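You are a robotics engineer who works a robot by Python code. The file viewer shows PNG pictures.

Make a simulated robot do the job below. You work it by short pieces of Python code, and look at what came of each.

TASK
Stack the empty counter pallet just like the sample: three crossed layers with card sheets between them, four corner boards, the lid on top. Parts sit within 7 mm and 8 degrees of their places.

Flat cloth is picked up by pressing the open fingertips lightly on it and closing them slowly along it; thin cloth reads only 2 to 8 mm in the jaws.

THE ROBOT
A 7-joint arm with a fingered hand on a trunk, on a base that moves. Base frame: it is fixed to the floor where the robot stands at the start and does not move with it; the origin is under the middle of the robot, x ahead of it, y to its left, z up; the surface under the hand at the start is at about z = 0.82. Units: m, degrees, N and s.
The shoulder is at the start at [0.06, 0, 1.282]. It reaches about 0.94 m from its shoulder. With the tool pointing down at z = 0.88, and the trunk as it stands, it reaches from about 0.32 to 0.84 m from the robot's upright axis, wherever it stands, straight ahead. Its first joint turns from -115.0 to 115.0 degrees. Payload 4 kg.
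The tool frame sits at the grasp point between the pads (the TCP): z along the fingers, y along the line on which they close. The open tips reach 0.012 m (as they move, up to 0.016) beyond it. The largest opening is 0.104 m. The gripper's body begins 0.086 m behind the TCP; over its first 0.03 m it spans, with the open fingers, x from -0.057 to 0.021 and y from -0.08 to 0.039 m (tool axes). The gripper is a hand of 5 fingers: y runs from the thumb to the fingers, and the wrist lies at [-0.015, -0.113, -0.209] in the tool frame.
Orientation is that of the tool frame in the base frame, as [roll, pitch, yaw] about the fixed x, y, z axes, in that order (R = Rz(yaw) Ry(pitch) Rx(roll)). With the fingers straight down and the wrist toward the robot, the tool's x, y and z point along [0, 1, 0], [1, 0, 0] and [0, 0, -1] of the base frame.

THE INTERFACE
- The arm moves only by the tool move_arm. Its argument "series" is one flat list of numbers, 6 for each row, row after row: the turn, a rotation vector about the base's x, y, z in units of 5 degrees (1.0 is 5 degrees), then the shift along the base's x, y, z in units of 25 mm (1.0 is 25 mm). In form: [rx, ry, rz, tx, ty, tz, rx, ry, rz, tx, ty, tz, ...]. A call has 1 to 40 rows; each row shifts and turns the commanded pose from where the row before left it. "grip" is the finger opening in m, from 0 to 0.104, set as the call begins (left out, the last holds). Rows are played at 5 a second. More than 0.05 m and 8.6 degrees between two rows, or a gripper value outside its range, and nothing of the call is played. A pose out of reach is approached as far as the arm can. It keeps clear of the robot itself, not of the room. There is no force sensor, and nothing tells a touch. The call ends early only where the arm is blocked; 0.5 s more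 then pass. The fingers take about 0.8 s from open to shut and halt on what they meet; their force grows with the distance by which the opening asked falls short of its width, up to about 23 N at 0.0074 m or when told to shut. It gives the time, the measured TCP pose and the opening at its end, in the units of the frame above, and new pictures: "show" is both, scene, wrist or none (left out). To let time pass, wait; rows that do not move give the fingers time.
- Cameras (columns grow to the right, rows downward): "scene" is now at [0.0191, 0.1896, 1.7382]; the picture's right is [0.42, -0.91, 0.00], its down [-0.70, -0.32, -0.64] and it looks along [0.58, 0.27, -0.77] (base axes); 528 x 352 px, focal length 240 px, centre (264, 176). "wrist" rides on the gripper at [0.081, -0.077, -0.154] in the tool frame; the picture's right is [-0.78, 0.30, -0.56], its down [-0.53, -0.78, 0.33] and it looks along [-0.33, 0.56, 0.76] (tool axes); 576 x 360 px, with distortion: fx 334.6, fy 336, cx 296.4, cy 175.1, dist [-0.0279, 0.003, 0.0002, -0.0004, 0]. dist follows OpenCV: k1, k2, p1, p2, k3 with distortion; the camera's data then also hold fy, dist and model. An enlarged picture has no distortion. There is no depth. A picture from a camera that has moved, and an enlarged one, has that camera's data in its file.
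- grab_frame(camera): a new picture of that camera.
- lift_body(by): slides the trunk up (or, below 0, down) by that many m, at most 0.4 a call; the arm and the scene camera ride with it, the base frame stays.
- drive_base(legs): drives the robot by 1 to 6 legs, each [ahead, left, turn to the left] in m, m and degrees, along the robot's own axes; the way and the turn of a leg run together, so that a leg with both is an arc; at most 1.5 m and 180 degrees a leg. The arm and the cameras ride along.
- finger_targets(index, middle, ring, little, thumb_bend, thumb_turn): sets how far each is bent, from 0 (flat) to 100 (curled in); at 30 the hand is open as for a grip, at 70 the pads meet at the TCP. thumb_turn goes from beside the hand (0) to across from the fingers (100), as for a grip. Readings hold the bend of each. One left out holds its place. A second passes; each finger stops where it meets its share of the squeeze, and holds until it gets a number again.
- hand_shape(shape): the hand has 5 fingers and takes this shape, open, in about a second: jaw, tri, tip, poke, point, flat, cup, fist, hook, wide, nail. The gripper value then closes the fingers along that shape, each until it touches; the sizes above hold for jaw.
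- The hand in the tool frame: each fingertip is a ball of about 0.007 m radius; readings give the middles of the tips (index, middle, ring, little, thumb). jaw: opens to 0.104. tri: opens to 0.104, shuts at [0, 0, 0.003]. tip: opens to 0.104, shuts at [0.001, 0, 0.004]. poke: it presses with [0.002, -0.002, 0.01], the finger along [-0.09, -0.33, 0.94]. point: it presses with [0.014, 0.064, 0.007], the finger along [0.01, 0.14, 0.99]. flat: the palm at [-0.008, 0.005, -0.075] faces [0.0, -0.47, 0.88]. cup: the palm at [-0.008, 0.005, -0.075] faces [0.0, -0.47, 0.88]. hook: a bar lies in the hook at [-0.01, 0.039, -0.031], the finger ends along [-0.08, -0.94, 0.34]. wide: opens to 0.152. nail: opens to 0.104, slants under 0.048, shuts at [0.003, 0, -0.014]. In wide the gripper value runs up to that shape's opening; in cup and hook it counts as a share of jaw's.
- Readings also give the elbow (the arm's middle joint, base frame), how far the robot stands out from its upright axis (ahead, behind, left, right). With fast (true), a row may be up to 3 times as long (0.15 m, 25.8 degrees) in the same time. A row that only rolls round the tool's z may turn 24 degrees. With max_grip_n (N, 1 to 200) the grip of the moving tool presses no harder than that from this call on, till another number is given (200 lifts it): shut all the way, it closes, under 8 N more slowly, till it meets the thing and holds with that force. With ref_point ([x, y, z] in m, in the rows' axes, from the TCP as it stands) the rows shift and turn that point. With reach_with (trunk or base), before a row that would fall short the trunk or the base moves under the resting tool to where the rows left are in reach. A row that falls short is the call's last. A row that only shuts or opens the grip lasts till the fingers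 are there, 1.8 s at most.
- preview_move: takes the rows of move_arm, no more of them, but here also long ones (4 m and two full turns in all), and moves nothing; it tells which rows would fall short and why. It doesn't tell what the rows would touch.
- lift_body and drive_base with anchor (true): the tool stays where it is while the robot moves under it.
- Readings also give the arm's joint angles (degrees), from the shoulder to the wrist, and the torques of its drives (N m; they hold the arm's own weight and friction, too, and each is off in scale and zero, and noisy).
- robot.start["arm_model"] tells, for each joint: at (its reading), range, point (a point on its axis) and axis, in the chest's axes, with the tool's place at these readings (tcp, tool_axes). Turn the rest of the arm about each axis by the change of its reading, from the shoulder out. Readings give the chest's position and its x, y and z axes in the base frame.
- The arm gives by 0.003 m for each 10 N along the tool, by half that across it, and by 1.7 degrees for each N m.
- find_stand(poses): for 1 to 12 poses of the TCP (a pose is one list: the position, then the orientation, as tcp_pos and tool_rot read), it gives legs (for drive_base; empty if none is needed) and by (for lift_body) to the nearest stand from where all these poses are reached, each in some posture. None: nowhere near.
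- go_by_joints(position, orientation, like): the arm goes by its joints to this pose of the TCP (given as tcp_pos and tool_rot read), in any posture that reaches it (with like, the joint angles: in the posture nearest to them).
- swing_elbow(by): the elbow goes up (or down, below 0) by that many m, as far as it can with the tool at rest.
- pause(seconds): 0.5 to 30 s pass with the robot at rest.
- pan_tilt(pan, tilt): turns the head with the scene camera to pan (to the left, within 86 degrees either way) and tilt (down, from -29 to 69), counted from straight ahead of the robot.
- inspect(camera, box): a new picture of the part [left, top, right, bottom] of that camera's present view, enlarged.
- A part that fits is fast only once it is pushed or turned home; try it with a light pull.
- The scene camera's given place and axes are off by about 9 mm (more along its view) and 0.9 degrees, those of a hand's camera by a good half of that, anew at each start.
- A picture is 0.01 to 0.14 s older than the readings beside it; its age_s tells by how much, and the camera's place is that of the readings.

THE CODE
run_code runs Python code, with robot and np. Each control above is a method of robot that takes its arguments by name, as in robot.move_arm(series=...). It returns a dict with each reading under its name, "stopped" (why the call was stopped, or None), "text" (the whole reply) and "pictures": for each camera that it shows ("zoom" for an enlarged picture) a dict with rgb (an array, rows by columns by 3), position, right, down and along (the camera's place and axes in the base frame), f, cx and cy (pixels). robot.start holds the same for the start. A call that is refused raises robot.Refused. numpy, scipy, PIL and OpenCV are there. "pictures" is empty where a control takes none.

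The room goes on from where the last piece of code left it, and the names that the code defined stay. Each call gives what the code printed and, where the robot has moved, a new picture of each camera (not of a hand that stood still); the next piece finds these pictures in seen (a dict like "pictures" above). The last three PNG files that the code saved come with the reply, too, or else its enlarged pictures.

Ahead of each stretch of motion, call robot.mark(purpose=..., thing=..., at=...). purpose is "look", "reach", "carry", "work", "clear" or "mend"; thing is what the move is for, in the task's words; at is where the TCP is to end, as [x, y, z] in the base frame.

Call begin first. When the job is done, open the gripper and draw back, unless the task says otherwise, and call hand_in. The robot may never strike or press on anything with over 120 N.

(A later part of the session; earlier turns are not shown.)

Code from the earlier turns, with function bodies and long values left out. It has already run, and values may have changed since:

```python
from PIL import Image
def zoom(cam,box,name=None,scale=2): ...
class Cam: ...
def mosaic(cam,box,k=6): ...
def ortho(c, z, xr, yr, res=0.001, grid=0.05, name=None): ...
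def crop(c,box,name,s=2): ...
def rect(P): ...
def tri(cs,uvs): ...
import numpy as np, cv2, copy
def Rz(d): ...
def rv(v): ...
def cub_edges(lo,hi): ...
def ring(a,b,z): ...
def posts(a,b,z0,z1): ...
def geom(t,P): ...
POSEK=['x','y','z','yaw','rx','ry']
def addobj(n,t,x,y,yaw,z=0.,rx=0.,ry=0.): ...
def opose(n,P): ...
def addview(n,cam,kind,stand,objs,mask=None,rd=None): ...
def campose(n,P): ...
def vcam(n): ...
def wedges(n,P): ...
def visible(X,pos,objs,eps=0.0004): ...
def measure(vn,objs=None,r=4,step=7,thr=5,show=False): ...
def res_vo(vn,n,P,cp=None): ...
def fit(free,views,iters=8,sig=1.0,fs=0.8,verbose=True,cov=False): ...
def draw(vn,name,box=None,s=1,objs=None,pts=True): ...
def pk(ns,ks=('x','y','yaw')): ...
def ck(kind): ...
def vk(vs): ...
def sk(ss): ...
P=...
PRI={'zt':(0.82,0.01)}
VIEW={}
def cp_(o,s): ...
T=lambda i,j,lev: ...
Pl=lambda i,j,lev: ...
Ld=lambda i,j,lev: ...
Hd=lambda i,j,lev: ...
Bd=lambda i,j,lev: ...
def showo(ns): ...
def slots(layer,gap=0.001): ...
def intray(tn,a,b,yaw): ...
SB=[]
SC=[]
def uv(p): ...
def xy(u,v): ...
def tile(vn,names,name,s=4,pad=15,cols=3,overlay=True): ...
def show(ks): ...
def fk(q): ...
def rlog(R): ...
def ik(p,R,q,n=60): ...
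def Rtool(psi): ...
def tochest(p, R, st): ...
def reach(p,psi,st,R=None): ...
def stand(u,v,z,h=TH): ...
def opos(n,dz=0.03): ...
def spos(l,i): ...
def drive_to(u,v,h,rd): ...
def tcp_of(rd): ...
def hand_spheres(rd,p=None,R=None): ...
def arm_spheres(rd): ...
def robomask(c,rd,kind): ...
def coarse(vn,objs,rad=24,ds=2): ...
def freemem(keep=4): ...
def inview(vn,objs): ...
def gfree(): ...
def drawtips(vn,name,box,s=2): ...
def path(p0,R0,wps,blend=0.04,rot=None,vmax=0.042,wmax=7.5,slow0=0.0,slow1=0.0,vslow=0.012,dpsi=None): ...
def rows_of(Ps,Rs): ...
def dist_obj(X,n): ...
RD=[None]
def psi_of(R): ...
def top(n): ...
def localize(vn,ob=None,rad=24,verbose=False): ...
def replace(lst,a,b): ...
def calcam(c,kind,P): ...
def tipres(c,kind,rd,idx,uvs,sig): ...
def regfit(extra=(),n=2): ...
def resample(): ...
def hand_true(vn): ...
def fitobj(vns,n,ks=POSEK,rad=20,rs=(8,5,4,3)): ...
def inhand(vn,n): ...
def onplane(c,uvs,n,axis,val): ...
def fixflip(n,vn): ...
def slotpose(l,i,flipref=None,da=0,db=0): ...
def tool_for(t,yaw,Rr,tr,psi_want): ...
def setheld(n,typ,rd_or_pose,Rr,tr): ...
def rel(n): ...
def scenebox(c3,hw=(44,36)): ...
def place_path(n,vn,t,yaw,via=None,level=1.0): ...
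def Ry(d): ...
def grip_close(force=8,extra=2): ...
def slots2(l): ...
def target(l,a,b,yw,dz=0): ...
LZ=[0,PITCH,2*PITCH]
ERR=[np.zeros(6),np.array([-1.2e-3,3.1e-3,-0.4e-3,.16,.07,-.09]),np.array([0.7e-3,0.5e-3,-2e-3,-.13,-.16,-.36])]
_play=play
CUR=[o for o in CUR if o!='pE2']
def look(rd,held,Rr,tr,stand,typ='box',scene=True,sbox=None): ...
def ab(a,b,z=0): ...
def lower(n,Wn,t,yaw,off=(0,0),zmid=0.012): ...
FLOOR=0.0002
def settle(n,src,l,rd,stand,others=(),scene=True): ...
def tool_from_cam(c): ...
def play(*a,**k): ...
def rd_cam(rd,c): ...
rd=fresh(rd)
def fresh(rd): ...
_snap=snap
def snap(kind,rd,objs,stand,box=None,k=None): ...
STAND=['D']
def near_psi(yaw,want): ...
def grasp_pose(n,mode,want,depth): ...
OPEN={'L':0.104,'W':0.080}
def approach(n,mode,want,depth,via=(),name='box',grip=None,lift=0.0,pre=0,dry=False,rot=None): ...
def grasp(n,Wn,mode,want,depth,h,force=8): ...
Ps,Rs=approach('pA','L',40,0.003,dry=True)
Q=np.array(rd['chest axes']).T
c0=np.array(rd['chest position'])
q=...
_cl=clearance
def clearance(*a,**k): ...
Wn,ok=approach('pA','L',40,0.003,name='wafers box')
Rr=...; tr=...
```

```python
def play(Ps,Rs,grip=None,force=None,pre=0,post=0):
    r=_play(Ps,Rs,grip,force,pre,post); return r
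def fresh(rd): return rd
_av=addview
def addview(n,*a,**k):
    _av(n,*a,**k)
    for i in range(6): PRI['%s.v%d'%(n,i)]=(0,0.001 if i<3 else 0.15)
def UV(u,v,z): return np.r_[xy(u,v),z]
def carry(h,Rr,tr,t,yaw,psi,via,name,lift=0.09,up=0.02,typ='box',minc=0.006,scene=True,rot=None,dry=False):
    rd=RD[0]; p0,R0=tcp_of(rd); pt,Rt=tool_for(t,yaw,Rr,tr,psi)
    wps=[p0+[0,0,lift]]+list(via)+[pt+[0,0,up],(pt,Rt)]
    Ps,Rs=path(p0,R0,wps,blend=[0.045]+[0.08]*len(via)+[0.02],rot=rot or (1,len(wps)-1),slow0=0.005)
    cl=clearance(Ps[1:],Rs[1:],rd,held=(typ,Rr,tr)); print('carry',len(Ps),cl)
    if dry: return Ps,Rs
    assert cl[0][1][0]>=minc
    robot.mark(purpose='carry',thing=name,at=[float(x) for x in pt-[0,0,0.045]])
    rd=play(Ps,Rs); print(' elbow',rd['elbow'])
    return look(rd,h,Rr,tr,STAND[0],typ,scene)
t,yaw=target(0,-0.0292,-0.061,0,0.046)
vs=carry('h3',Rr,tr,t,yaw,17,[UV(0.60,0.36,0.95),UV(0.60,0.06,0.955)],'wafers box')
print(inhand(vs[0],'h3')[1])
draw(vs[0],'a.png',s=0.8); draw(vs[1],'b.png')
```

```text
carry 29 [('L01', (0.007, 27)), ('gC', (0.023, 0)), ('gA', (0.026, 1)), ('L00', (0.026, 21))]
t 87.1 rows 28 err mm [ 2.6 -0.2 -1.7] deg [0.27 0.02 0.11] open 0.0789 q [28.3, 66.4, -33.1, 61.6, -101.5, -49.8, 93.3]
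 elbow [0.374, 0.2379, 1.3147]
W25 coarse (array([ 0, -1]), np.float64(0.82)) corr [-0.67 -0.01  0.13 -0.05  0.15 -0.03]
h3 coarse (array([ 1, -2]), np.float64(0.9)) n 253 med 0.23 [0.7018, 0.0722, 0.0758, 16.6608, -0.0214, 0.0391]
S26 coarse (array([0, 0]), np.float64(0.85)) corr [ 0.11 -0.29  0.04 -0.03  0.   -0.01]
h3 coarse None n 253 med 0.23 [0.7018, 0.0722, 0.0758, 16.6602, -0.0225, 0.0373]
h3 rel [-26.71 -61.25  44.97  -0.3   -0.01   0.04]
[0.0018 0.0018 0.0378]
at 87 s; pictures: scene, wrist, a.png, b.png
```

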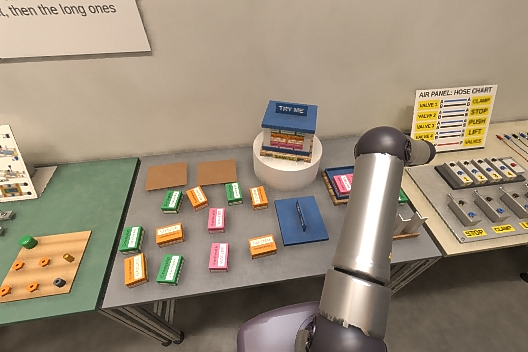

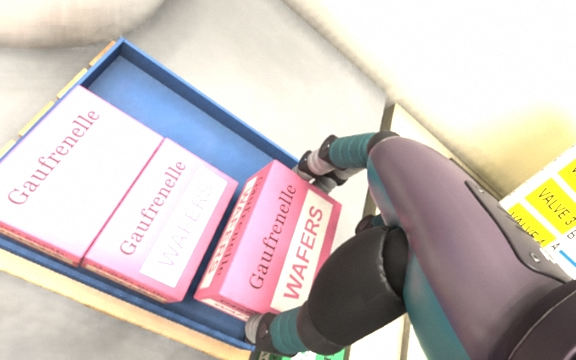

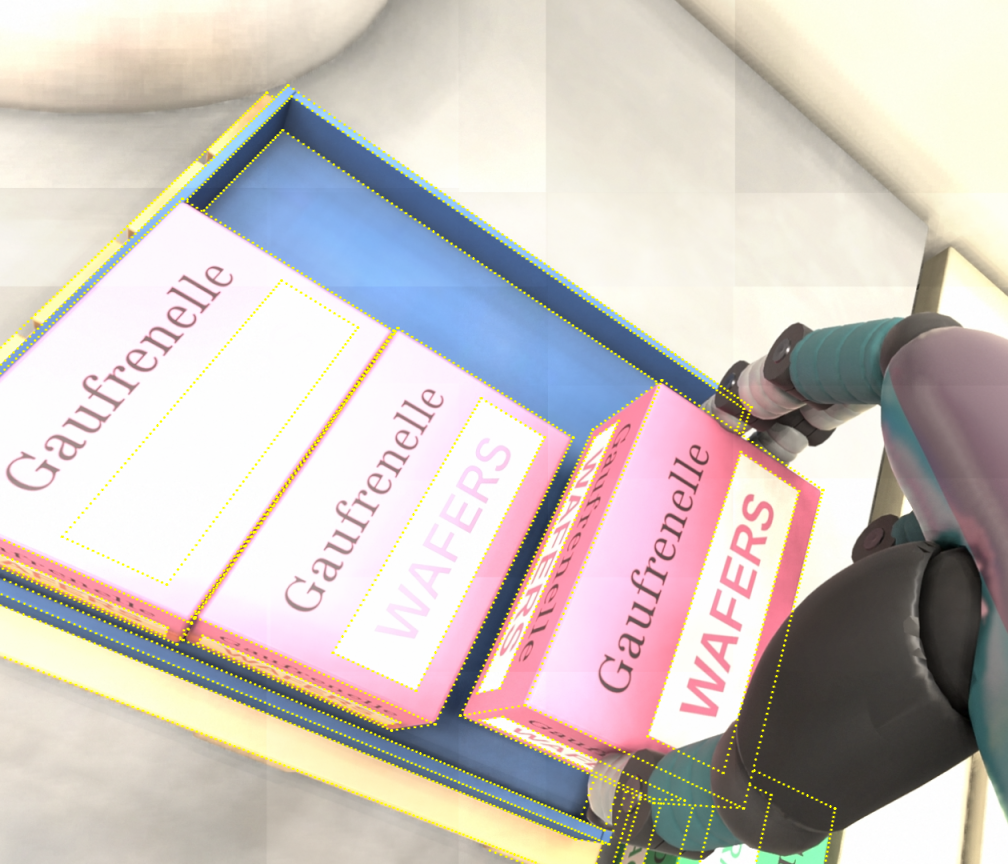

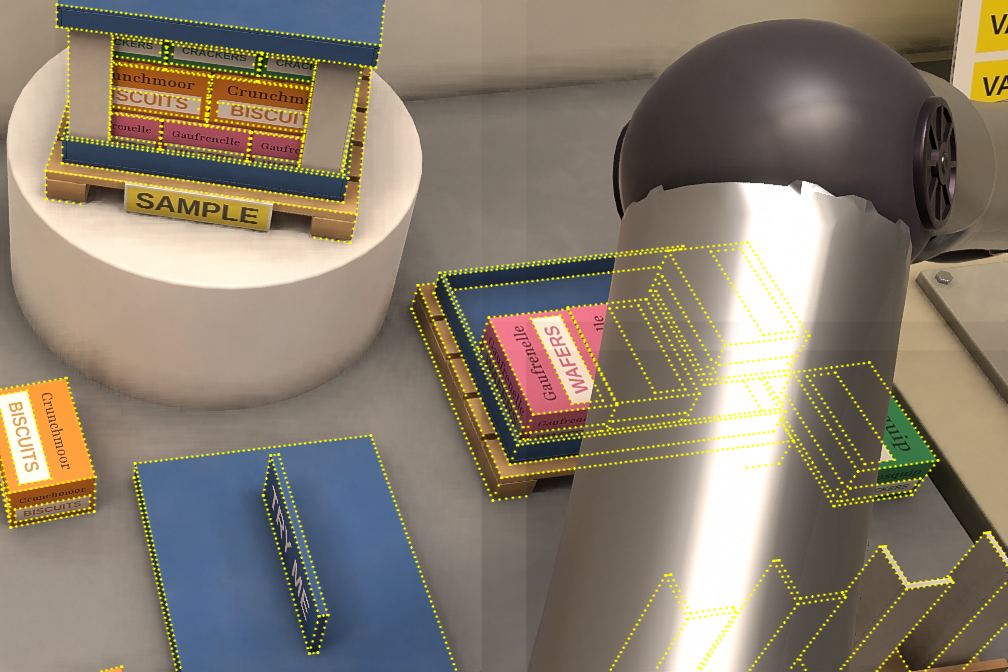

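```python
def setdown(h,Wn,l,a,b,yw,off,dz=0.0002,zmid=0.012):
    t,yaw=target(l,a,b,yw,dz); Ps,Rs=lower(h,Wn,t,yaw,off,zmid); Rr,tr=inhand(Wn,h)
    rd=play(Ps,Rs); vs=look(rd,h+'b',Rr,tr,STAND[0],scene=False)
    print('  wanted',a*1000,b*1000,(LZ[l]+FLOOR+dz)*1000,yw,' in hand',np.round(inhand(vs[0],h+'b')[1]*1000,1)); return vs[0]
Wn=setdown('h3',vs[0],0,-0.0290,-0.0584,-0.3,(0,-0.002))
draw(Wn,'a.png',(0,200,1260,1080),0.8)
```

```text
t 88.7 rows 6 err mm [-0.1 -2.2  1.2] deg [0.21 0.14 0.02] open 0.0789 q [29.2, 70.1, -31.1, 61.7, -98.2, -47.2, 88.9]
W27 coarse (array([-4,  3]), np.float64(0.74)) corr [ 0.38 -0.48 -0.01 -0.03  0.07  0.  ]
h3b coarse (array([-1,  0]), np.float64(0.92)) n 151 med 0.11 [0.6982, 0.0732, 0.0316, 16.6795, -0.1253, -0.077]
h3b rel [-29.9  -59.25   0.78  -0.28  -0.14  -0.04]
  wanted -29.0 -58.4 0.4 -0.3  in hand [ 1.4  2.  38.2]
at 89 s; pictures: scene, wrist, a.png
```

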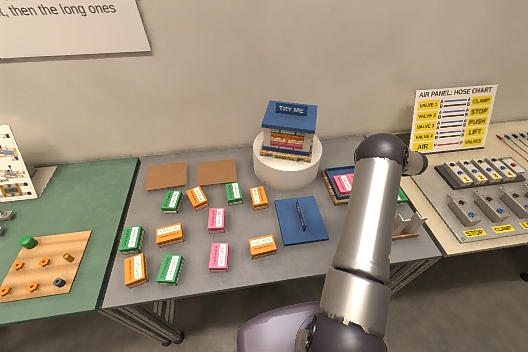

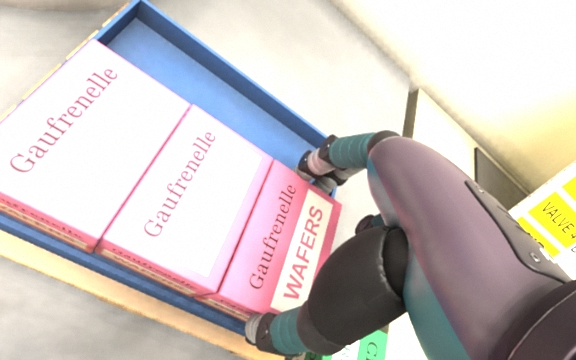

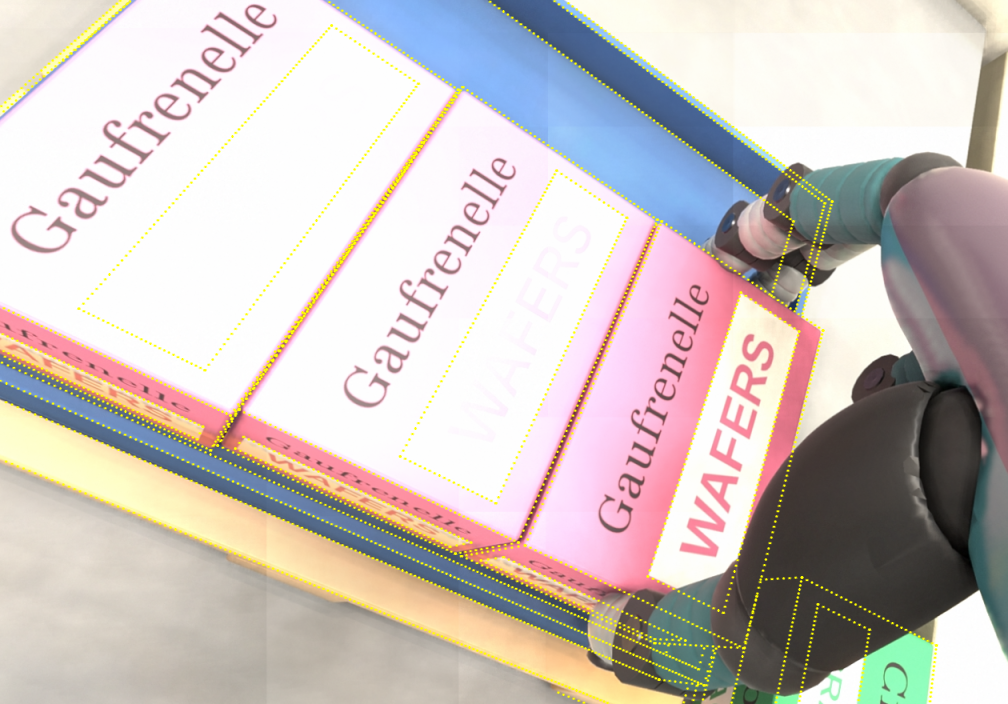

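```python
def seat(h,Wn,l,a,b,yw,dz=0.0,gain=1.0,check=True):
    t,yaw=target(l,a,b,yw,dz); p0,R0=hand_true(Wn); Ro,to=opose(h,P); yw_=P[h+'.yaw']+((yaw-P[h+'.yaw']+90)%180-90)
    D=Rz(yw_-P[h+'.yaw']); Rr,tr=inhand(Wn,h); pt=p0+gain*(t+D@(p0-to)-p0)
    rd=play(np.array([p0,pt]),[R0,D@R0])
    if check: return look(rd,h,Rr,tr,STAND[0],scene=False)[0]
Wn=seat('h3b',Wn,0,-0.0290,-0.0584,-0.3,dz=-0.0001)
```

```text
t 89.0 rows 1 err mm [ 0.1 -2.6  0.9] deg [0.06 0.09 0.02] open 0.0789 q [29.2, 70.1, -31.1, 61.7, -98.2, -47.1, 88.9]
W28 coarse (array([-2,  4]), np.float64(0.74)) corr [ 0.07 -0.92 -0.2  -0.12  0.12 -0.02]
h3b coarse (array([-2, -1]), np.float64(0.9)) n 151 med 0.11 [0.6979, 0.0732, 0.0316, 16.6245, -0.2495, -0.043]
h3b rel [-30.13 -59.15   0.77  -0.34  -0.25   0.03]
at 89 s; pictures: scene, wrist, 499_zoom.png, 500_zoom.png, 501_zoom.png
```

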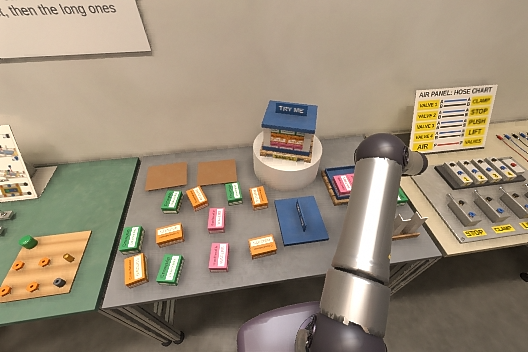

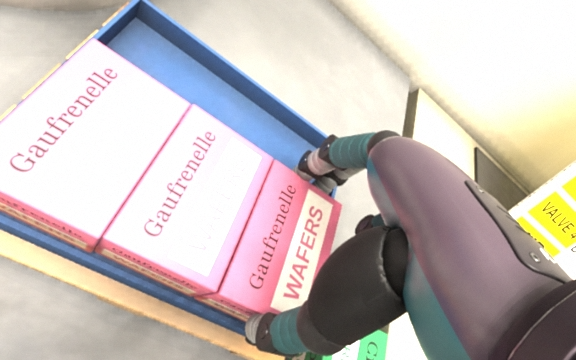

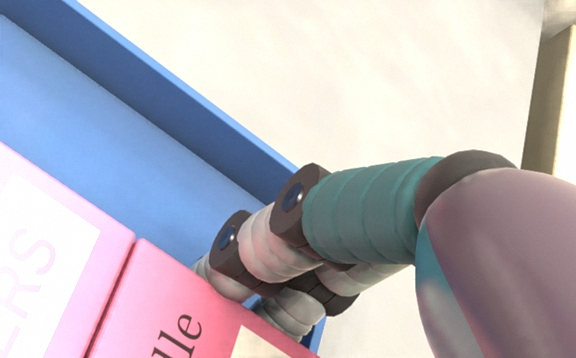

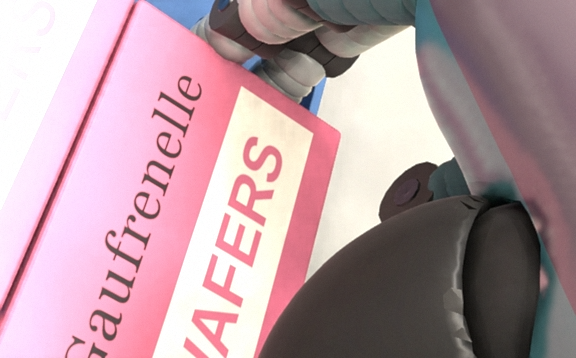

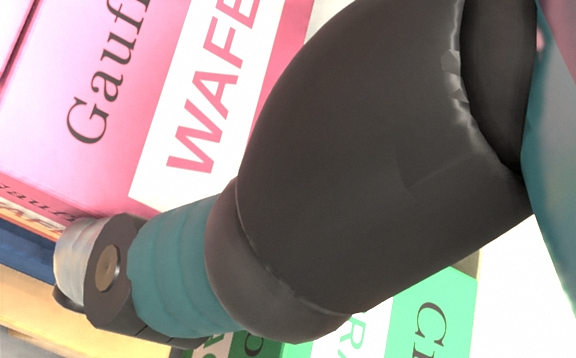

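```python
Rr,tr=inhand(Wn,'h3b')
rd=robot.pause(seconds=0.5); RD[0]=rd; print(rd['joint angles'])
Wn,=look(rd,'h3b',Rr,tr,'D',scene=False)
Image.fromarray(np.zeros((2,2,3),np.uint8)).save('a.png')
```

```text
[29.1, 70.1, -31.0, 61.8, -98.2, -47.0, 88.8]
W29 coarse (array([ 3, -1]), np.float64(0.74)) corr [-0.41  0.35 -0.23 -0.01  0.03  0.07]
h3b coarse (array([0, 0]), np.float64(0.92)) n 146 med 0.11 [0.6981, 0.0736, 0.0309, 16.6062, 0.1874, -0.0275]
h3b rel [-29.84 -58.8    0.11  -0.36   0.17  -0.08]
at 90 s; pictures: scene, wrist
```

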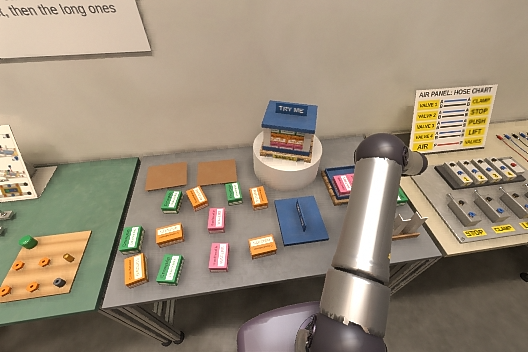

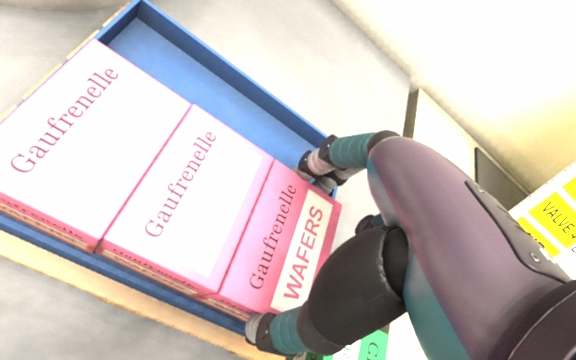

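```python
def placed(n,src,l):
    addobj(n,'box',P[src+'.x'],P[src+'.y'],P[src+'.yaw'],P['ph']+P['tf']+FLOOR+LZ[l]); CUR.append(n)
def release(name,grip,lift=0.03):
    p0,R0=tcp_of(RD[0]); robot.mark(purpose='clear',thing=name,at=[float(x) for x in p0+[0,0,0.06]])
    r=robot.move_arm(series=[0.]*6,grip=float(grip)); RD[0]=r; print('released',r['t'],r['gripper_width'],[r['fingertips'][i] for i in(0,1,4)])
def survey(mov,box=None):
    rd=RD[0]; fixed=[o for o in CUR if o not in SB+SC and o not in mov]
    Sn=snap('scene',rd,CUR,STAND[0],box or scenebox(np.r_[xy(0.70,0.02),0.88],(84,56))); VIEW[Sn]['objs']=inview(Sn,CUR); localize(Sn,inview(Sn,fixed))
    for m in mov:
        o=rel(m); fitobj(Sn,m,('x','y','yaw'),rad=0,rs=(6,4,4)); print('  ',m,'rel',rel(m)[:4],'was',o[:4])
    freemem(); return Sn
placed('L02','h3b',0); release('wafers box',0.104)
Wn,ok=approach('pB','L',12,0.003,via=[UV(0.60,0.06,0.96),UV(0.60,0.30,0.955)],name='wafers box',lift=0.07); print(ok)
Sn=survey(['L00','L01','L02']); draw(Sn,'b.png')
if ok: Rr,tr=grasp('pB',Wn,'L',12,0.003,'h4'); draw(list(VIEW)[-1],'a.png',s=0.7)
```

```text
released 91.0 0.0982 [[0.0085, 0.0588, 0.0028], [-0.0091, 0.0587, 0.0045], [0.0002, -0.0602, 0.0003]]
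approach pB 23 [('pB', (0.028, 19)), ('L02', (0.032, 0)), ('L01', (0.038, 0)), ('gB', (0.04, 19))]
 at grasp [('gB', (0.027, 0)), ('oA', (0.033, 0)), ('pC', (0.034, 0)), ('oC', (0.107, 0))]
t 96.5 rows 22 err mm [-0.1  2.  -0.9] deg [-0.31  0.04 -0.06] open 0.0982 q [-58.1, 53.3, -33.3, 103.2, -17.2, 2.6, 65.6]
W30 coarse (array([-2, -3]), np.float64(0.83)) corr [ 0.53  0.58 -0.18 -0.05 -0.01  0.04]
 target check (array([-1,  0]), np.float64(0.83)) 317 0.31
True
S31 coarse (array([0, 0]), np.float64(0.83)) corr [-0.3  -0.07  0.19 -0.02  0.02 -0.01]
L00 coarse None n 87 med 0.15 [0.6634, 0.1855, 0.031, 16.3317, 0.0, 0.0]
   L00 rel [-30.37  58.28   0.17  -0.63] was [-30.39  58.35   0.17  -0.59]
L01 coarse None n 68 med 0.17 [0.6814, 0.13, 0.031, 16.6521, 0.0, 0.0]
   L01 rel [-29.37   0.02   0.18  -0.31] was [-29.51  -0.07   0.18  -0.49]
L02 coarse None n 66 med 0.08 [0.6971, 0.0744, 0.031, 16.764, 0.0, 0.0]
   L02 rel [-30.58 -57.77   0.2   -0.2 ] was [-29.84 -58.8    0.2   -0.36]
t 98.1 rows 5 err mm [ 0.5 -2.6 -0.2] deg [ 0.26 -0.25  0.04] open 0.0982 q [-59.1, 59.8, -34.5, 102.6, -14.6, -2.6, 67.3]
closed t 99.5 open 0.0911 tips [[0.009, 0.0491, 0.0047], [-0.0089, 0.0475, 0.0036], [-0.0007, -0.0525, 0.0032]]
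h4 coarse (array([0, 9]), np.float64(0.8)) n 245 med 0.21 [0.4455, 0.6628, -0.0006, 10.7364, 0.2103, -0.0064]
 in hand [ 1.8 -1.5 38. ] [[-0.014, 1.0, -0.002], [1.0, 0.014, 0.004], [0.004, -0.002, -1.0]]
at 100 s; pictures: scene, wrist, b.png, a.png
```

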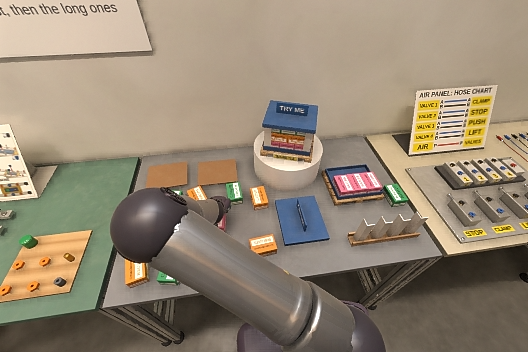

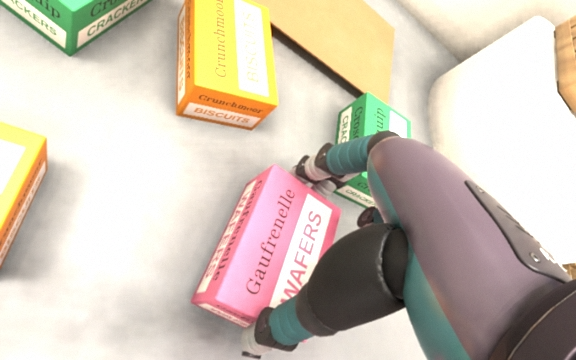

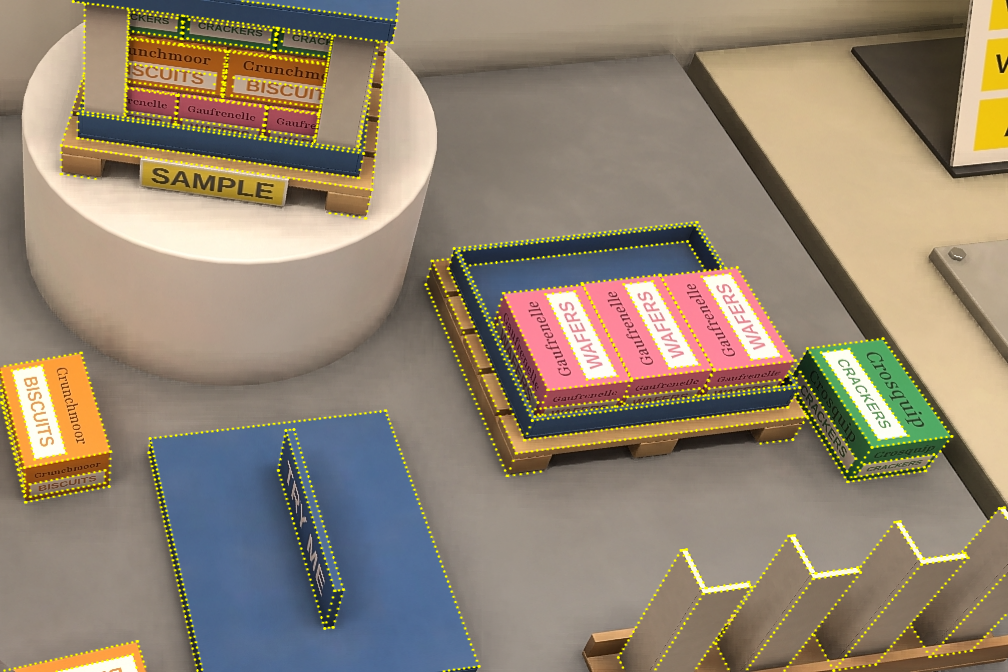

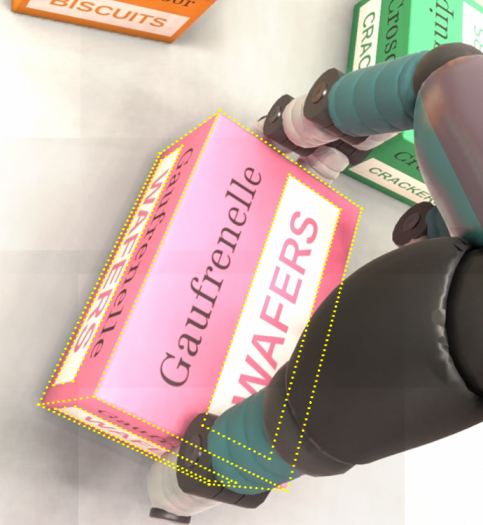

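```python
t,yaw=target(0,-0.108,0.056,90,0.023)
Ps,Rs=carry('h4',Rr,tr,t,yaw,-73,[UV(0.585,0.30,0.95)],'wafers box',up=0.035,dry=True)
print(robot.preview_move(series=[float(x) for r_ in rows_of(Ps,Rs) for x in r_])['text'])
vs=carry('h4',Rr,tr,t,yaw,-73,[UV(0.585,0.30,0.95)],'wafers box',up=0.035,minc=0.004,scene=False)
for m in ('L00','L01','L02'): fitobj(vs[0],m,('x','y','yaw'),rad=0,rs=(4,3)); print(m,rel(m))
draw(vs[0],'a.png',s=0.9)
```

```text
carry 21 [('L00', (0.005, 19)), ('tray', (0.006, 19)), ('L01', (0.006, 18)), ('lid', (0.03, 12))]
every row is in reach
fingertips at the last pose, as now bent (base frame): [[0.611, 0.116, 0.906], [0.593, 0.112, 0.907], [0.561, 0.159, 0.969], [0.55, 0.157, 0.975], [0.571, 0.209, 0.907]]
carry 21 [('L00', (0.005, 19)), ('tray', (0.006, 19)), ('L01', (0.006, 18)), ('lid', (0.03, 12))]
t 104.9 rows 20 err mm [-1.4  0.2 -1.5] deg [ 0.28 -0.03 -0.05] open 0.0881 q [-7.0, 58.5, -41.1, 93.2, -3.7, 25.2, 78.5]
 elbow [0.3328, 0.4236, 1.3536]
W33 coarse (array([0, 1]), np.float64(0.74)) corr [-0.27 -0.35 -0.13 -0.05  0.09  0.  ]
h4 coarse (array([0, 8]), np.float64(0.63)) n 244 med 0.27 [0.5862, 0.1622, 0.0532, -72.8361, 0.3938, 2.4869]
h4 rel [-110.97   58.57   22.39    0.2     1.1     2.26]
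L00 coarse None n 211 med 0.37 [0.6635, 0.1855, 0.031, 16.4743, 0.0, 0.0]
L00 [-30.34  58.26   0.17  -0.49   0.     0.  ]
L01 coarse None n 110 med 0.23 [0.6815, 0.1294, 0.031, 16.729, 0.0, 0.0]
L01 [-29.4   -0.59   0.18  -0.23   0.     0.  ]
L02 coarse None n 134 med 0.23 [0.6972, 0.0743, 0.031, 16.8392, 0.0, 0.0]
L02 [-30.52 -57.89   0.2   -0.12   0.     0.  ]
at 105 s; pictures: scene, wrist, a.png
```

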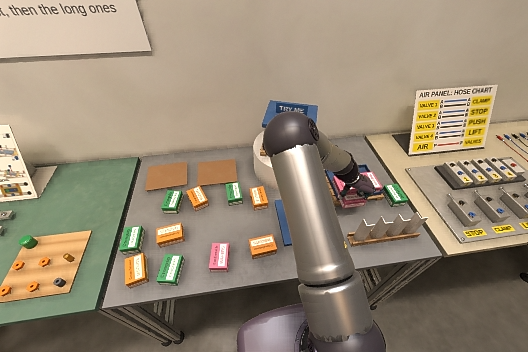

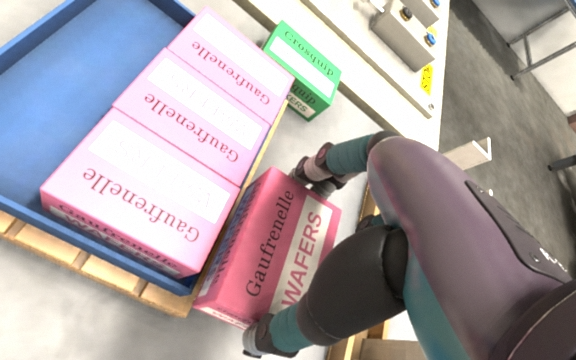

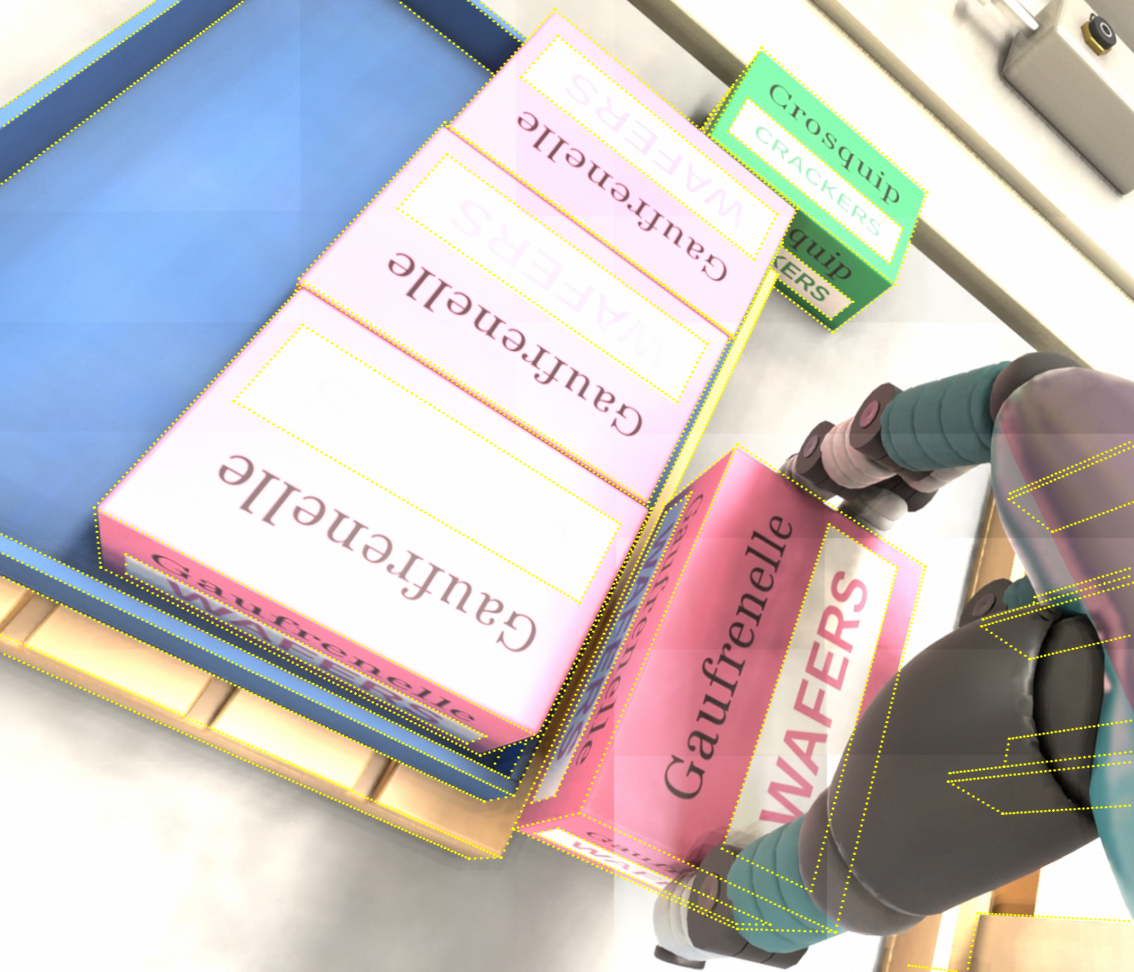

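```python
def move_obj(h,Wn,wps,yw,l=0,blend=0.002,vmax=0.03,post=1,slow1=0.0,vslow=0.006):
    """wps: (a,b,dz) of the held thing in the tray frame; it is levelled on the first leg"""
    p0,R0=hand_true(Wn); Ro,to=opose(h,P); yaw=P['tray.yaw']+yw; yaw=P[h+'.yaw']+((yaw-P[h+'.yaw']+90)%180-90)
    D=Rz(yaw)@Ro.T; pts=[target(l,a,b,0,dz)[0]+D@(p0-to) for a,b,dz in wps]
    Ps,Rs=path(p0,R0,pts[:-1]+[(pts[-1],D@R0)],blend=blend,rot=(0,1),vmax=vmax,slow1=slow1,vslow=vslow)
    return Ps,Rs
robot.mark(purpose='work',thing='wafers boxes of the front row',at=[float(x) for x in target(0,-0.1014,0.057,0,0.06)[0]])
Rr,tr=inhand(vs[0],'h4')
Ps,Rs=move_obj('h4',vs[0],[(-0.1055,0.057,0.022),(-0.1014,0.057,0.022)],90,slow1=0.01,vslow=0.003)
rd=play(Ps,Rs,post=1)
def look(rd,held,Rr,tr,stand,typ='box',scene=True,sbox=None,mov=()):
    setheld(held,typ,rd,Rr,tr); fixed=[o for o in CUR if o not in SB+SC and o not in mov]
    Wn=snap('wrist',rd,CUR+[held],stand); VIEW[Wn]['objs']=inview(Wn,CUR)+[held]; localize(Wn,inview(Wn,fixed)); vs=[Wn]
    setheld(held,typ,hand_true(Wn),Rr,tr); fitobj(Wn,held)
    if scene:
        Sn=snap('scene',rd,CUR+[held],stand,sbox or scenebox(np.r_[xy(0.72,0.0),0.88],(84,56))); VIEW[Sn]['objs']=inview(Sn,CUR)+[held]; localize(Sn,inview(Sn,fixed)); vs.append(Sn)
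        fitobj(vs,held,rad=0,rs=(4,3))
    for m in mov:
        fitobj(vs,m,('x','y','yaw'),rad=0,rs=(8,5,3)); print('  ',m,'rel',rel(m)[:4])
    print(held,'rel',rel(held)); freemem(); return vs
vs=look(rd,'h4',Rr,tr,'D',scene=False,mov=['L00','L01']); draw(vs[0],'a.png',s=0.7)
```

```text
t 106.1 rows 4 err mm [0.1 0.6 0.3] deg [-0.25  0.04  0.33] open 0.0865 q [-8.4, 59.5, -42.4, 93.2, -3.2, 23.3, 80.5]
W34 coarse (array([1, 0]), np.float64(0.77)) corr [-0.28 -0.52 -0.33 -0.11  0.01 -0.02]
h4 coarse (array([-3,  0]), np.float64(0.81)) n 180 med 0.21 [0.5971, 0.1637, 0.054, -72.7768, 0.0228, -0.3872]
L00 coarse None n 138 med 0.72 [0.6643, 0.1856, 0.031, 16.2998, 0.0, 0.0]
   L00 rel [-29.49  58.13   0.17  -0.66]
L01 coarse None n 51 med 0.10 [0.6823, 0.1296, 0.031, 16.8386, 0.0, 0.0]
   L01 rel [-28.58  -0.71   0.18  -0.12]
h4 rel [-100.15   56.82   23.12    0.26   -0.09   -0.38]
at 106 s; pictures: scene, wrist, a.png
```

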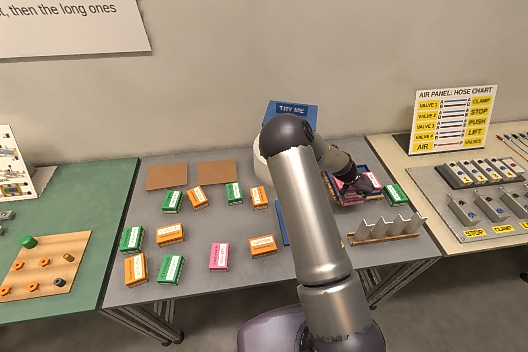

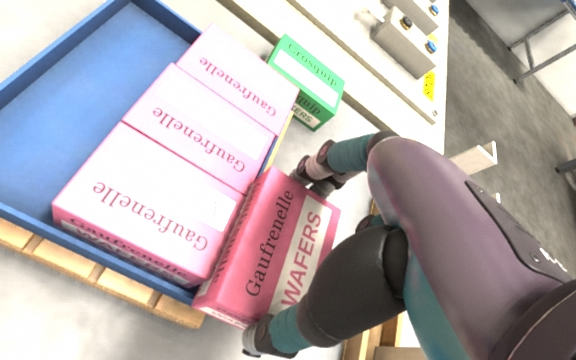

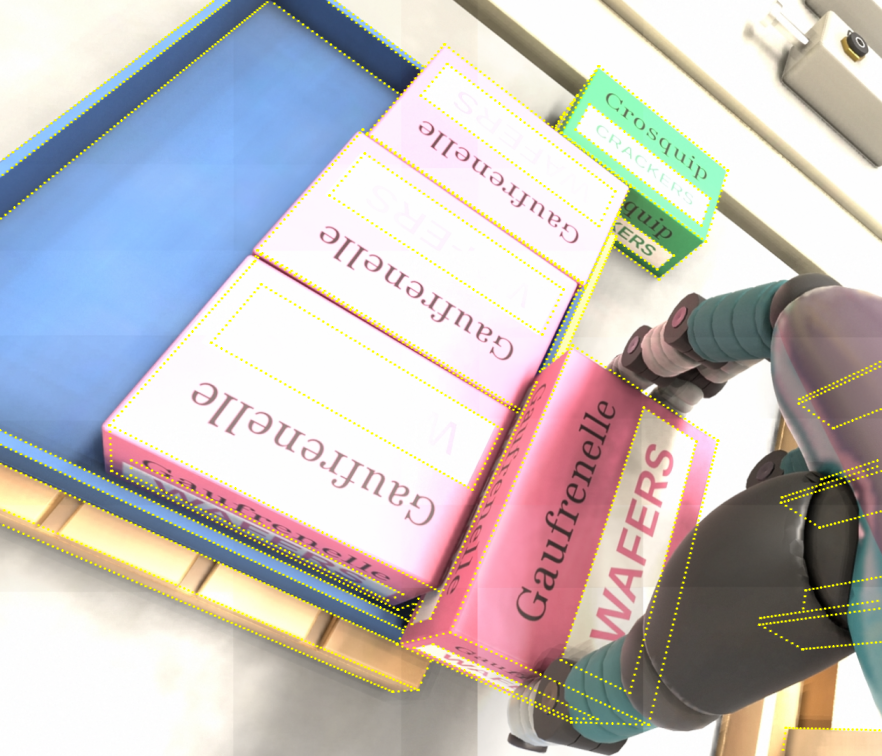

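```python
P['L00.x'],P['L00.y'],_=intray('tray',-0.0283,0.0581,0)
fitobj(vs[0],'L00',('x','y','yaw'),rad=0,rs=(6,4,3)); print(rel('L00'))
fitobj(vs[0],'L02',('x','y','yaw'),rad=0,rs=(4,3)); print(rel('L02'))
draw(vs[0],'a.png',(100,300,900,1000),1.2)
```

```text
L00 coarse None n 204 med 1.11 [0.666, 0.1861, 0.031, 16.4384, 0.0, 0.0]
[-27.76  58.17   0.17  -0.52   0.     0.  ]
L02 coarse None n 97 med 0.39 [0.6973, 0.0742, 0.031, 17.0132, 0.0, 0.0]
[-30.47 -58.04   0.2    0.05   0.     0.  ]
at 106 s; pictures: a.png
```

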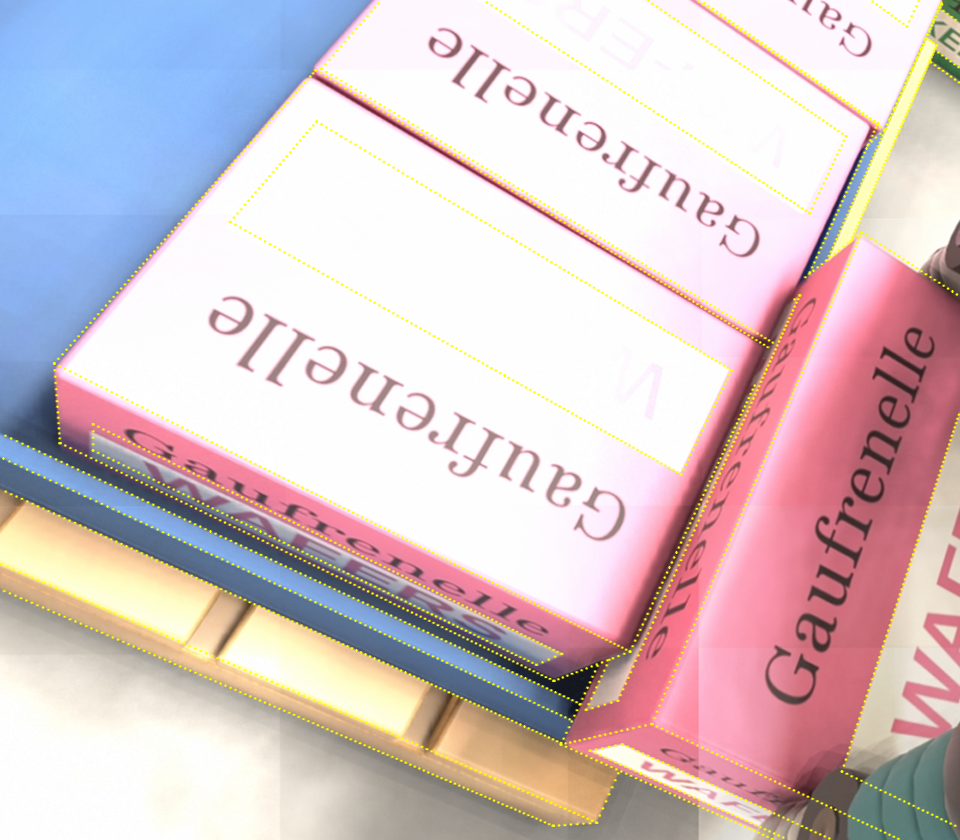

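```python
def score(vns,n):
    s=0
    for vn in vns:
        measure(vn,[n],r=3 if VIEW[vn]['kind']=='wrist' else 2); r_=res_vo(vn,n,P); s+=np.exp(-0.5*(r_/0.6)**2).sum()
    return s
def refit(vns,n,ks=('x','y','yaw'),d=0.0012,dy=1.2):
    vns=[v for v in ([vns] if isinstance(vns,str) else vns) if n in VIEW[v]['objs']]; keys=[n+'.'+k for k in POSEK]; x0={k:P[k] for k in keys}; best=None
    for da,db,dw in [(0,0,0),(1,0,0),(-1,0,0),(0,1,0),(0,-1,0),(0,0,1),(0,0,-1),(1,1,1),(1,-1,-1),(-1,1,-1),(-1,-1,1)]:
        P.update(x0); o=ab(da*d,db*d); P[n+'.x']+=o[0]; P[n+'.y']+=o[1]; P[n+'.yaw']+=dw*dy
        for r_ in (7,5,3):
            for vn in vns: measure(vn,[n],r=r_ if VIEW[vn]['kind']=='wrist' else max(2,r_//2))
            fit([n+'.'+k for k in ks],vns,iters=2,fs=max(0.8,r_/3),verbose=False)
        s=score(vns,n)
        if best is None or s>best[0]: best=(s,{k:P[k] for k in keys})
    P.update(best[1]); score(vns,n); r_=np.concatenate([res_vo(vn,n,P) for vn in vns]); print('  ',n,'rel',rel(n),'n',len(r_),'med %.2f'%np.median(np.abs(r_)))
for m in ('L00','L01','L02'): refit(vs[0],m)
draw(vs[0],'a.png',(100,300,900,1000),1.2)
```

```text
L00 rel [-27.68  58.65   0.17   0.21   0.     0.  ] n 220 med 0.29
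   L01 rel [-27.55  -0.71   0.18  -0.29   0.     0.  ] n 92 med 0.14
   L02 rel [-30.43 -57.99   0.2   -0.09   0.     0.  ] n 98 med 0.30
at 106 s; pictures: a.png
```

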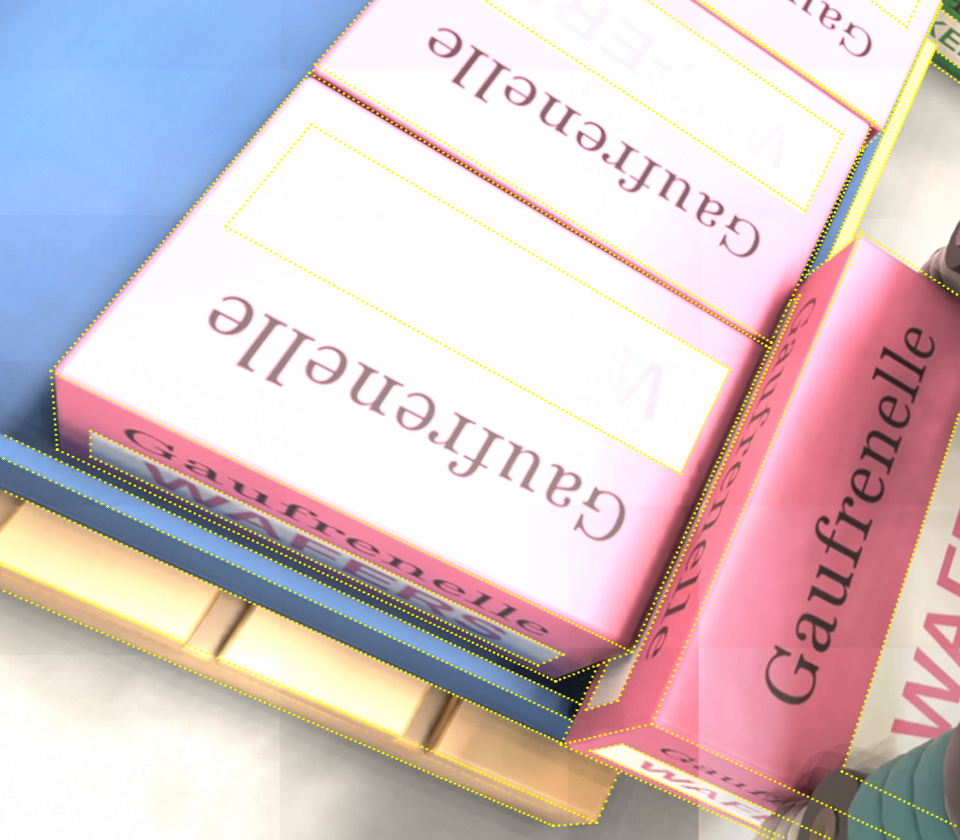

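```python
Rr,tr=inhand(vs[0],'h4')
Ps,Rs=move_obj('h4',vs[0],[(-0.106,0.052,0.023),(-0.106,-0.058,0.023),(-0.1024,-0.058,0.023)],90,blend=0.002,slow1=0.004,vslow=0.004)
rd=play(Ps,Rs,post=1)
vs=look(rd,'h4',Rr,tr,'D',scene=False,mov=['L02'])
refit(vs[0],'L02'); draw(vs[0],'a.png',s=0.7)
```

```text
t 108.2 rows 9 err mm [-0.9 -1.1 -0.9] deg [ 0.1  -0.27 -0.2 ] open 0.0865 q [9.4, 62.2, -37.5, 81.1, -3.5, 23.5, 70.1]
W35 coarse (array([ 2, -1]), np.float64(0.76)) corr [ 0.03 -0.75 -0.34 -0.18 -0.07 -0.18]
h4 coarse (array([-1,  0]), np.float64(0.78)) n 186 med 0.19 [0.6285, 0.0531, 0.0538, -73.2319, 0.4087, -0.4055]
L02 coarse None n 118 med 0.52 [0.6977, 0.0741, 0.031, 16.9487, 0.0, 0.0]
   L02 rel [-30.04 -58.26   0.2   -0.01]
h4 rel [-102.39  -58.18   22.97   -0.19    0.27   -0.51]
   L02 rel [-30.06 -58.26   0.2    0.02   0.     0.  ] n 119 med 0.62
at 108 s; pictures: scene, wrist, a.png
```

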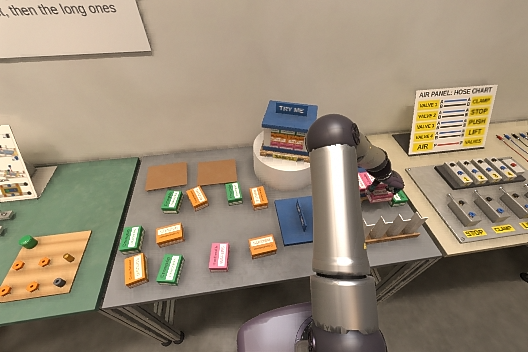

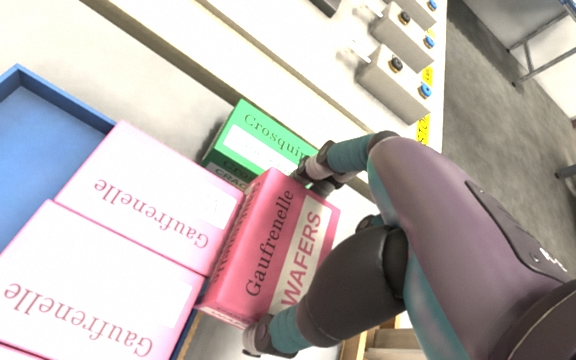

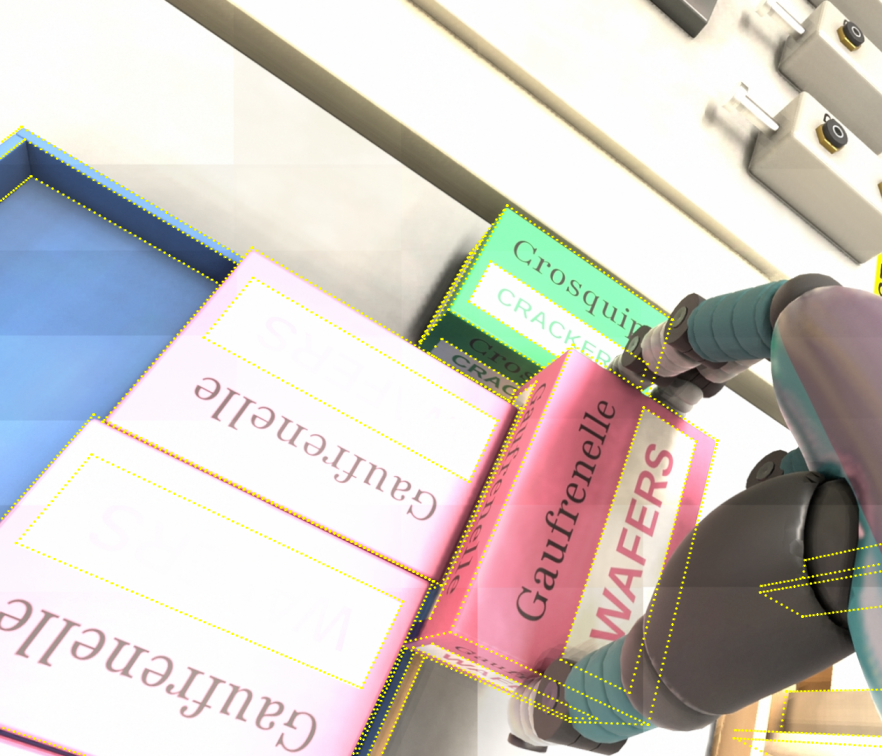

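```python
Rr,tr=inhand(vs[0],'h4'); p0,R0=hand_true(vs[0])
p1=p0+ab(0.0011,0); t,yaw=target(0,0.0465,-0.0438,90,0.048); pt,Rt=tool_for(t,yaw,Rr,tr,-73)
Ps,Rs=path(p1,R0,[p1+ab(-0.004,0,0.002),p1+ab(-0.004,0,0.05),pt+[0,0,0.022],(pt,Rt)],blend=[0.002,0.015,0.02],rot=(2,3))
Ps=np.vstack([p0,p1,p1,p1,Ps[1:]]); Rs=[R0]*4+Rs[1:]
print(clearance(Ps[6:],Rs[6:],rd,held=('box',Rr,tr))); print(np.round(Ps,3))
rd=play(Ps[:4],Rs[:4])
robot.mark(purpose='carry',thing='wafers box',at=[float(x) for x in pt-[0,0,0.048]])
rd=play(Ps[3:],Rs[3:]); print(rd['elbow'])
vs=look(rd,'h4',Rr,tr,'D',scene=True,mov=['L02','L01']); refit(vs,'L02')
draw(vs[0],'a.png',s=0.7); draw(vs[1],'b.png')
```

```text
[('L01', (0.008, 6)), ('L02', (0.009, 6)), ('tray', (0.031, 6)), ('L00', (0.031, 6))]
[[0.627 0.05  0.911]
 [0.628 0.05  0.911]
 [0.628 0.05  0.911]
 [0.628 0.05  0.911]
 [0.625 0.049 0.915]
 [0.624 0.049 0.929]
 [0.632 0.052 0.957]
 [0.668 0.067 0.96 ]
 [0.705 0.083 0.959]
 [0.738 0.096 0.959]
 [0.762 0.106 0.955]
 [0.766 0.108 0.942]
 [0.766 0.108 0.936]]
t 108.8 rows 3 err mm [-0.4  0.  -0.2] deg [-0.16 -0.24  0.  ] open 0.088 q [9.4, 62.3, -37.5, 80.9, -3.4, 23.7, 70.1]
t 111.0 rows 9 err mm [-1.9 -0.7 -0.1] deg [ 0.29 -0.11 -0.29] open 0.0869 q [12.9, 75.6, -35.9, 41.1, -1.3, 51.5, 72.8]
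[0.3976, 0.3248, 1.2541]
W36 coarse (array([0, 3]), np.float64(0.49)) corr [-0.   -0.84 -0.74  0.07  0.03  0.02]
h4 coarse (array([1, 2]), np.float64(0.78)) n 239 med 0.26 [0.7665, 0.1107, 0.081, -73.7307, 0.3851, 0.5578]
S37 coarse (array([0, 0]), np.float64(0.84)) corr [-0.15  0.13  0.18 -0.01  0.02 -0.  ]
h4 coarse None n 271 med 0.27 [0.7665, 0.1107, 0.0808, -73.719, 0.3784, 0.5253]
L02 coarse None n 50 med 0.09 [0.6981, 0.0746, 0.031, 16.6636, 0.0, 0.0]
   L02 rel [-29.58 -57.84   0.2   -0.3 ]
L01 coarse None n 10 med 0.16 [0.6834, 0.1299, 0.031, 15.3005, 0.0, 0.0]
   L01 rel [-27.44  -0.74   0.18  -1.66]
h4 rel [ 46.39 -43.33  49.98  -0.68   0.52   0.39]
   L02 rel [-29.58 -57.81   0.2   -0.25   0.     0.  ] n 50 med 0.06
at 111 s; pictures: scene, wrist, a.png, b.png
```

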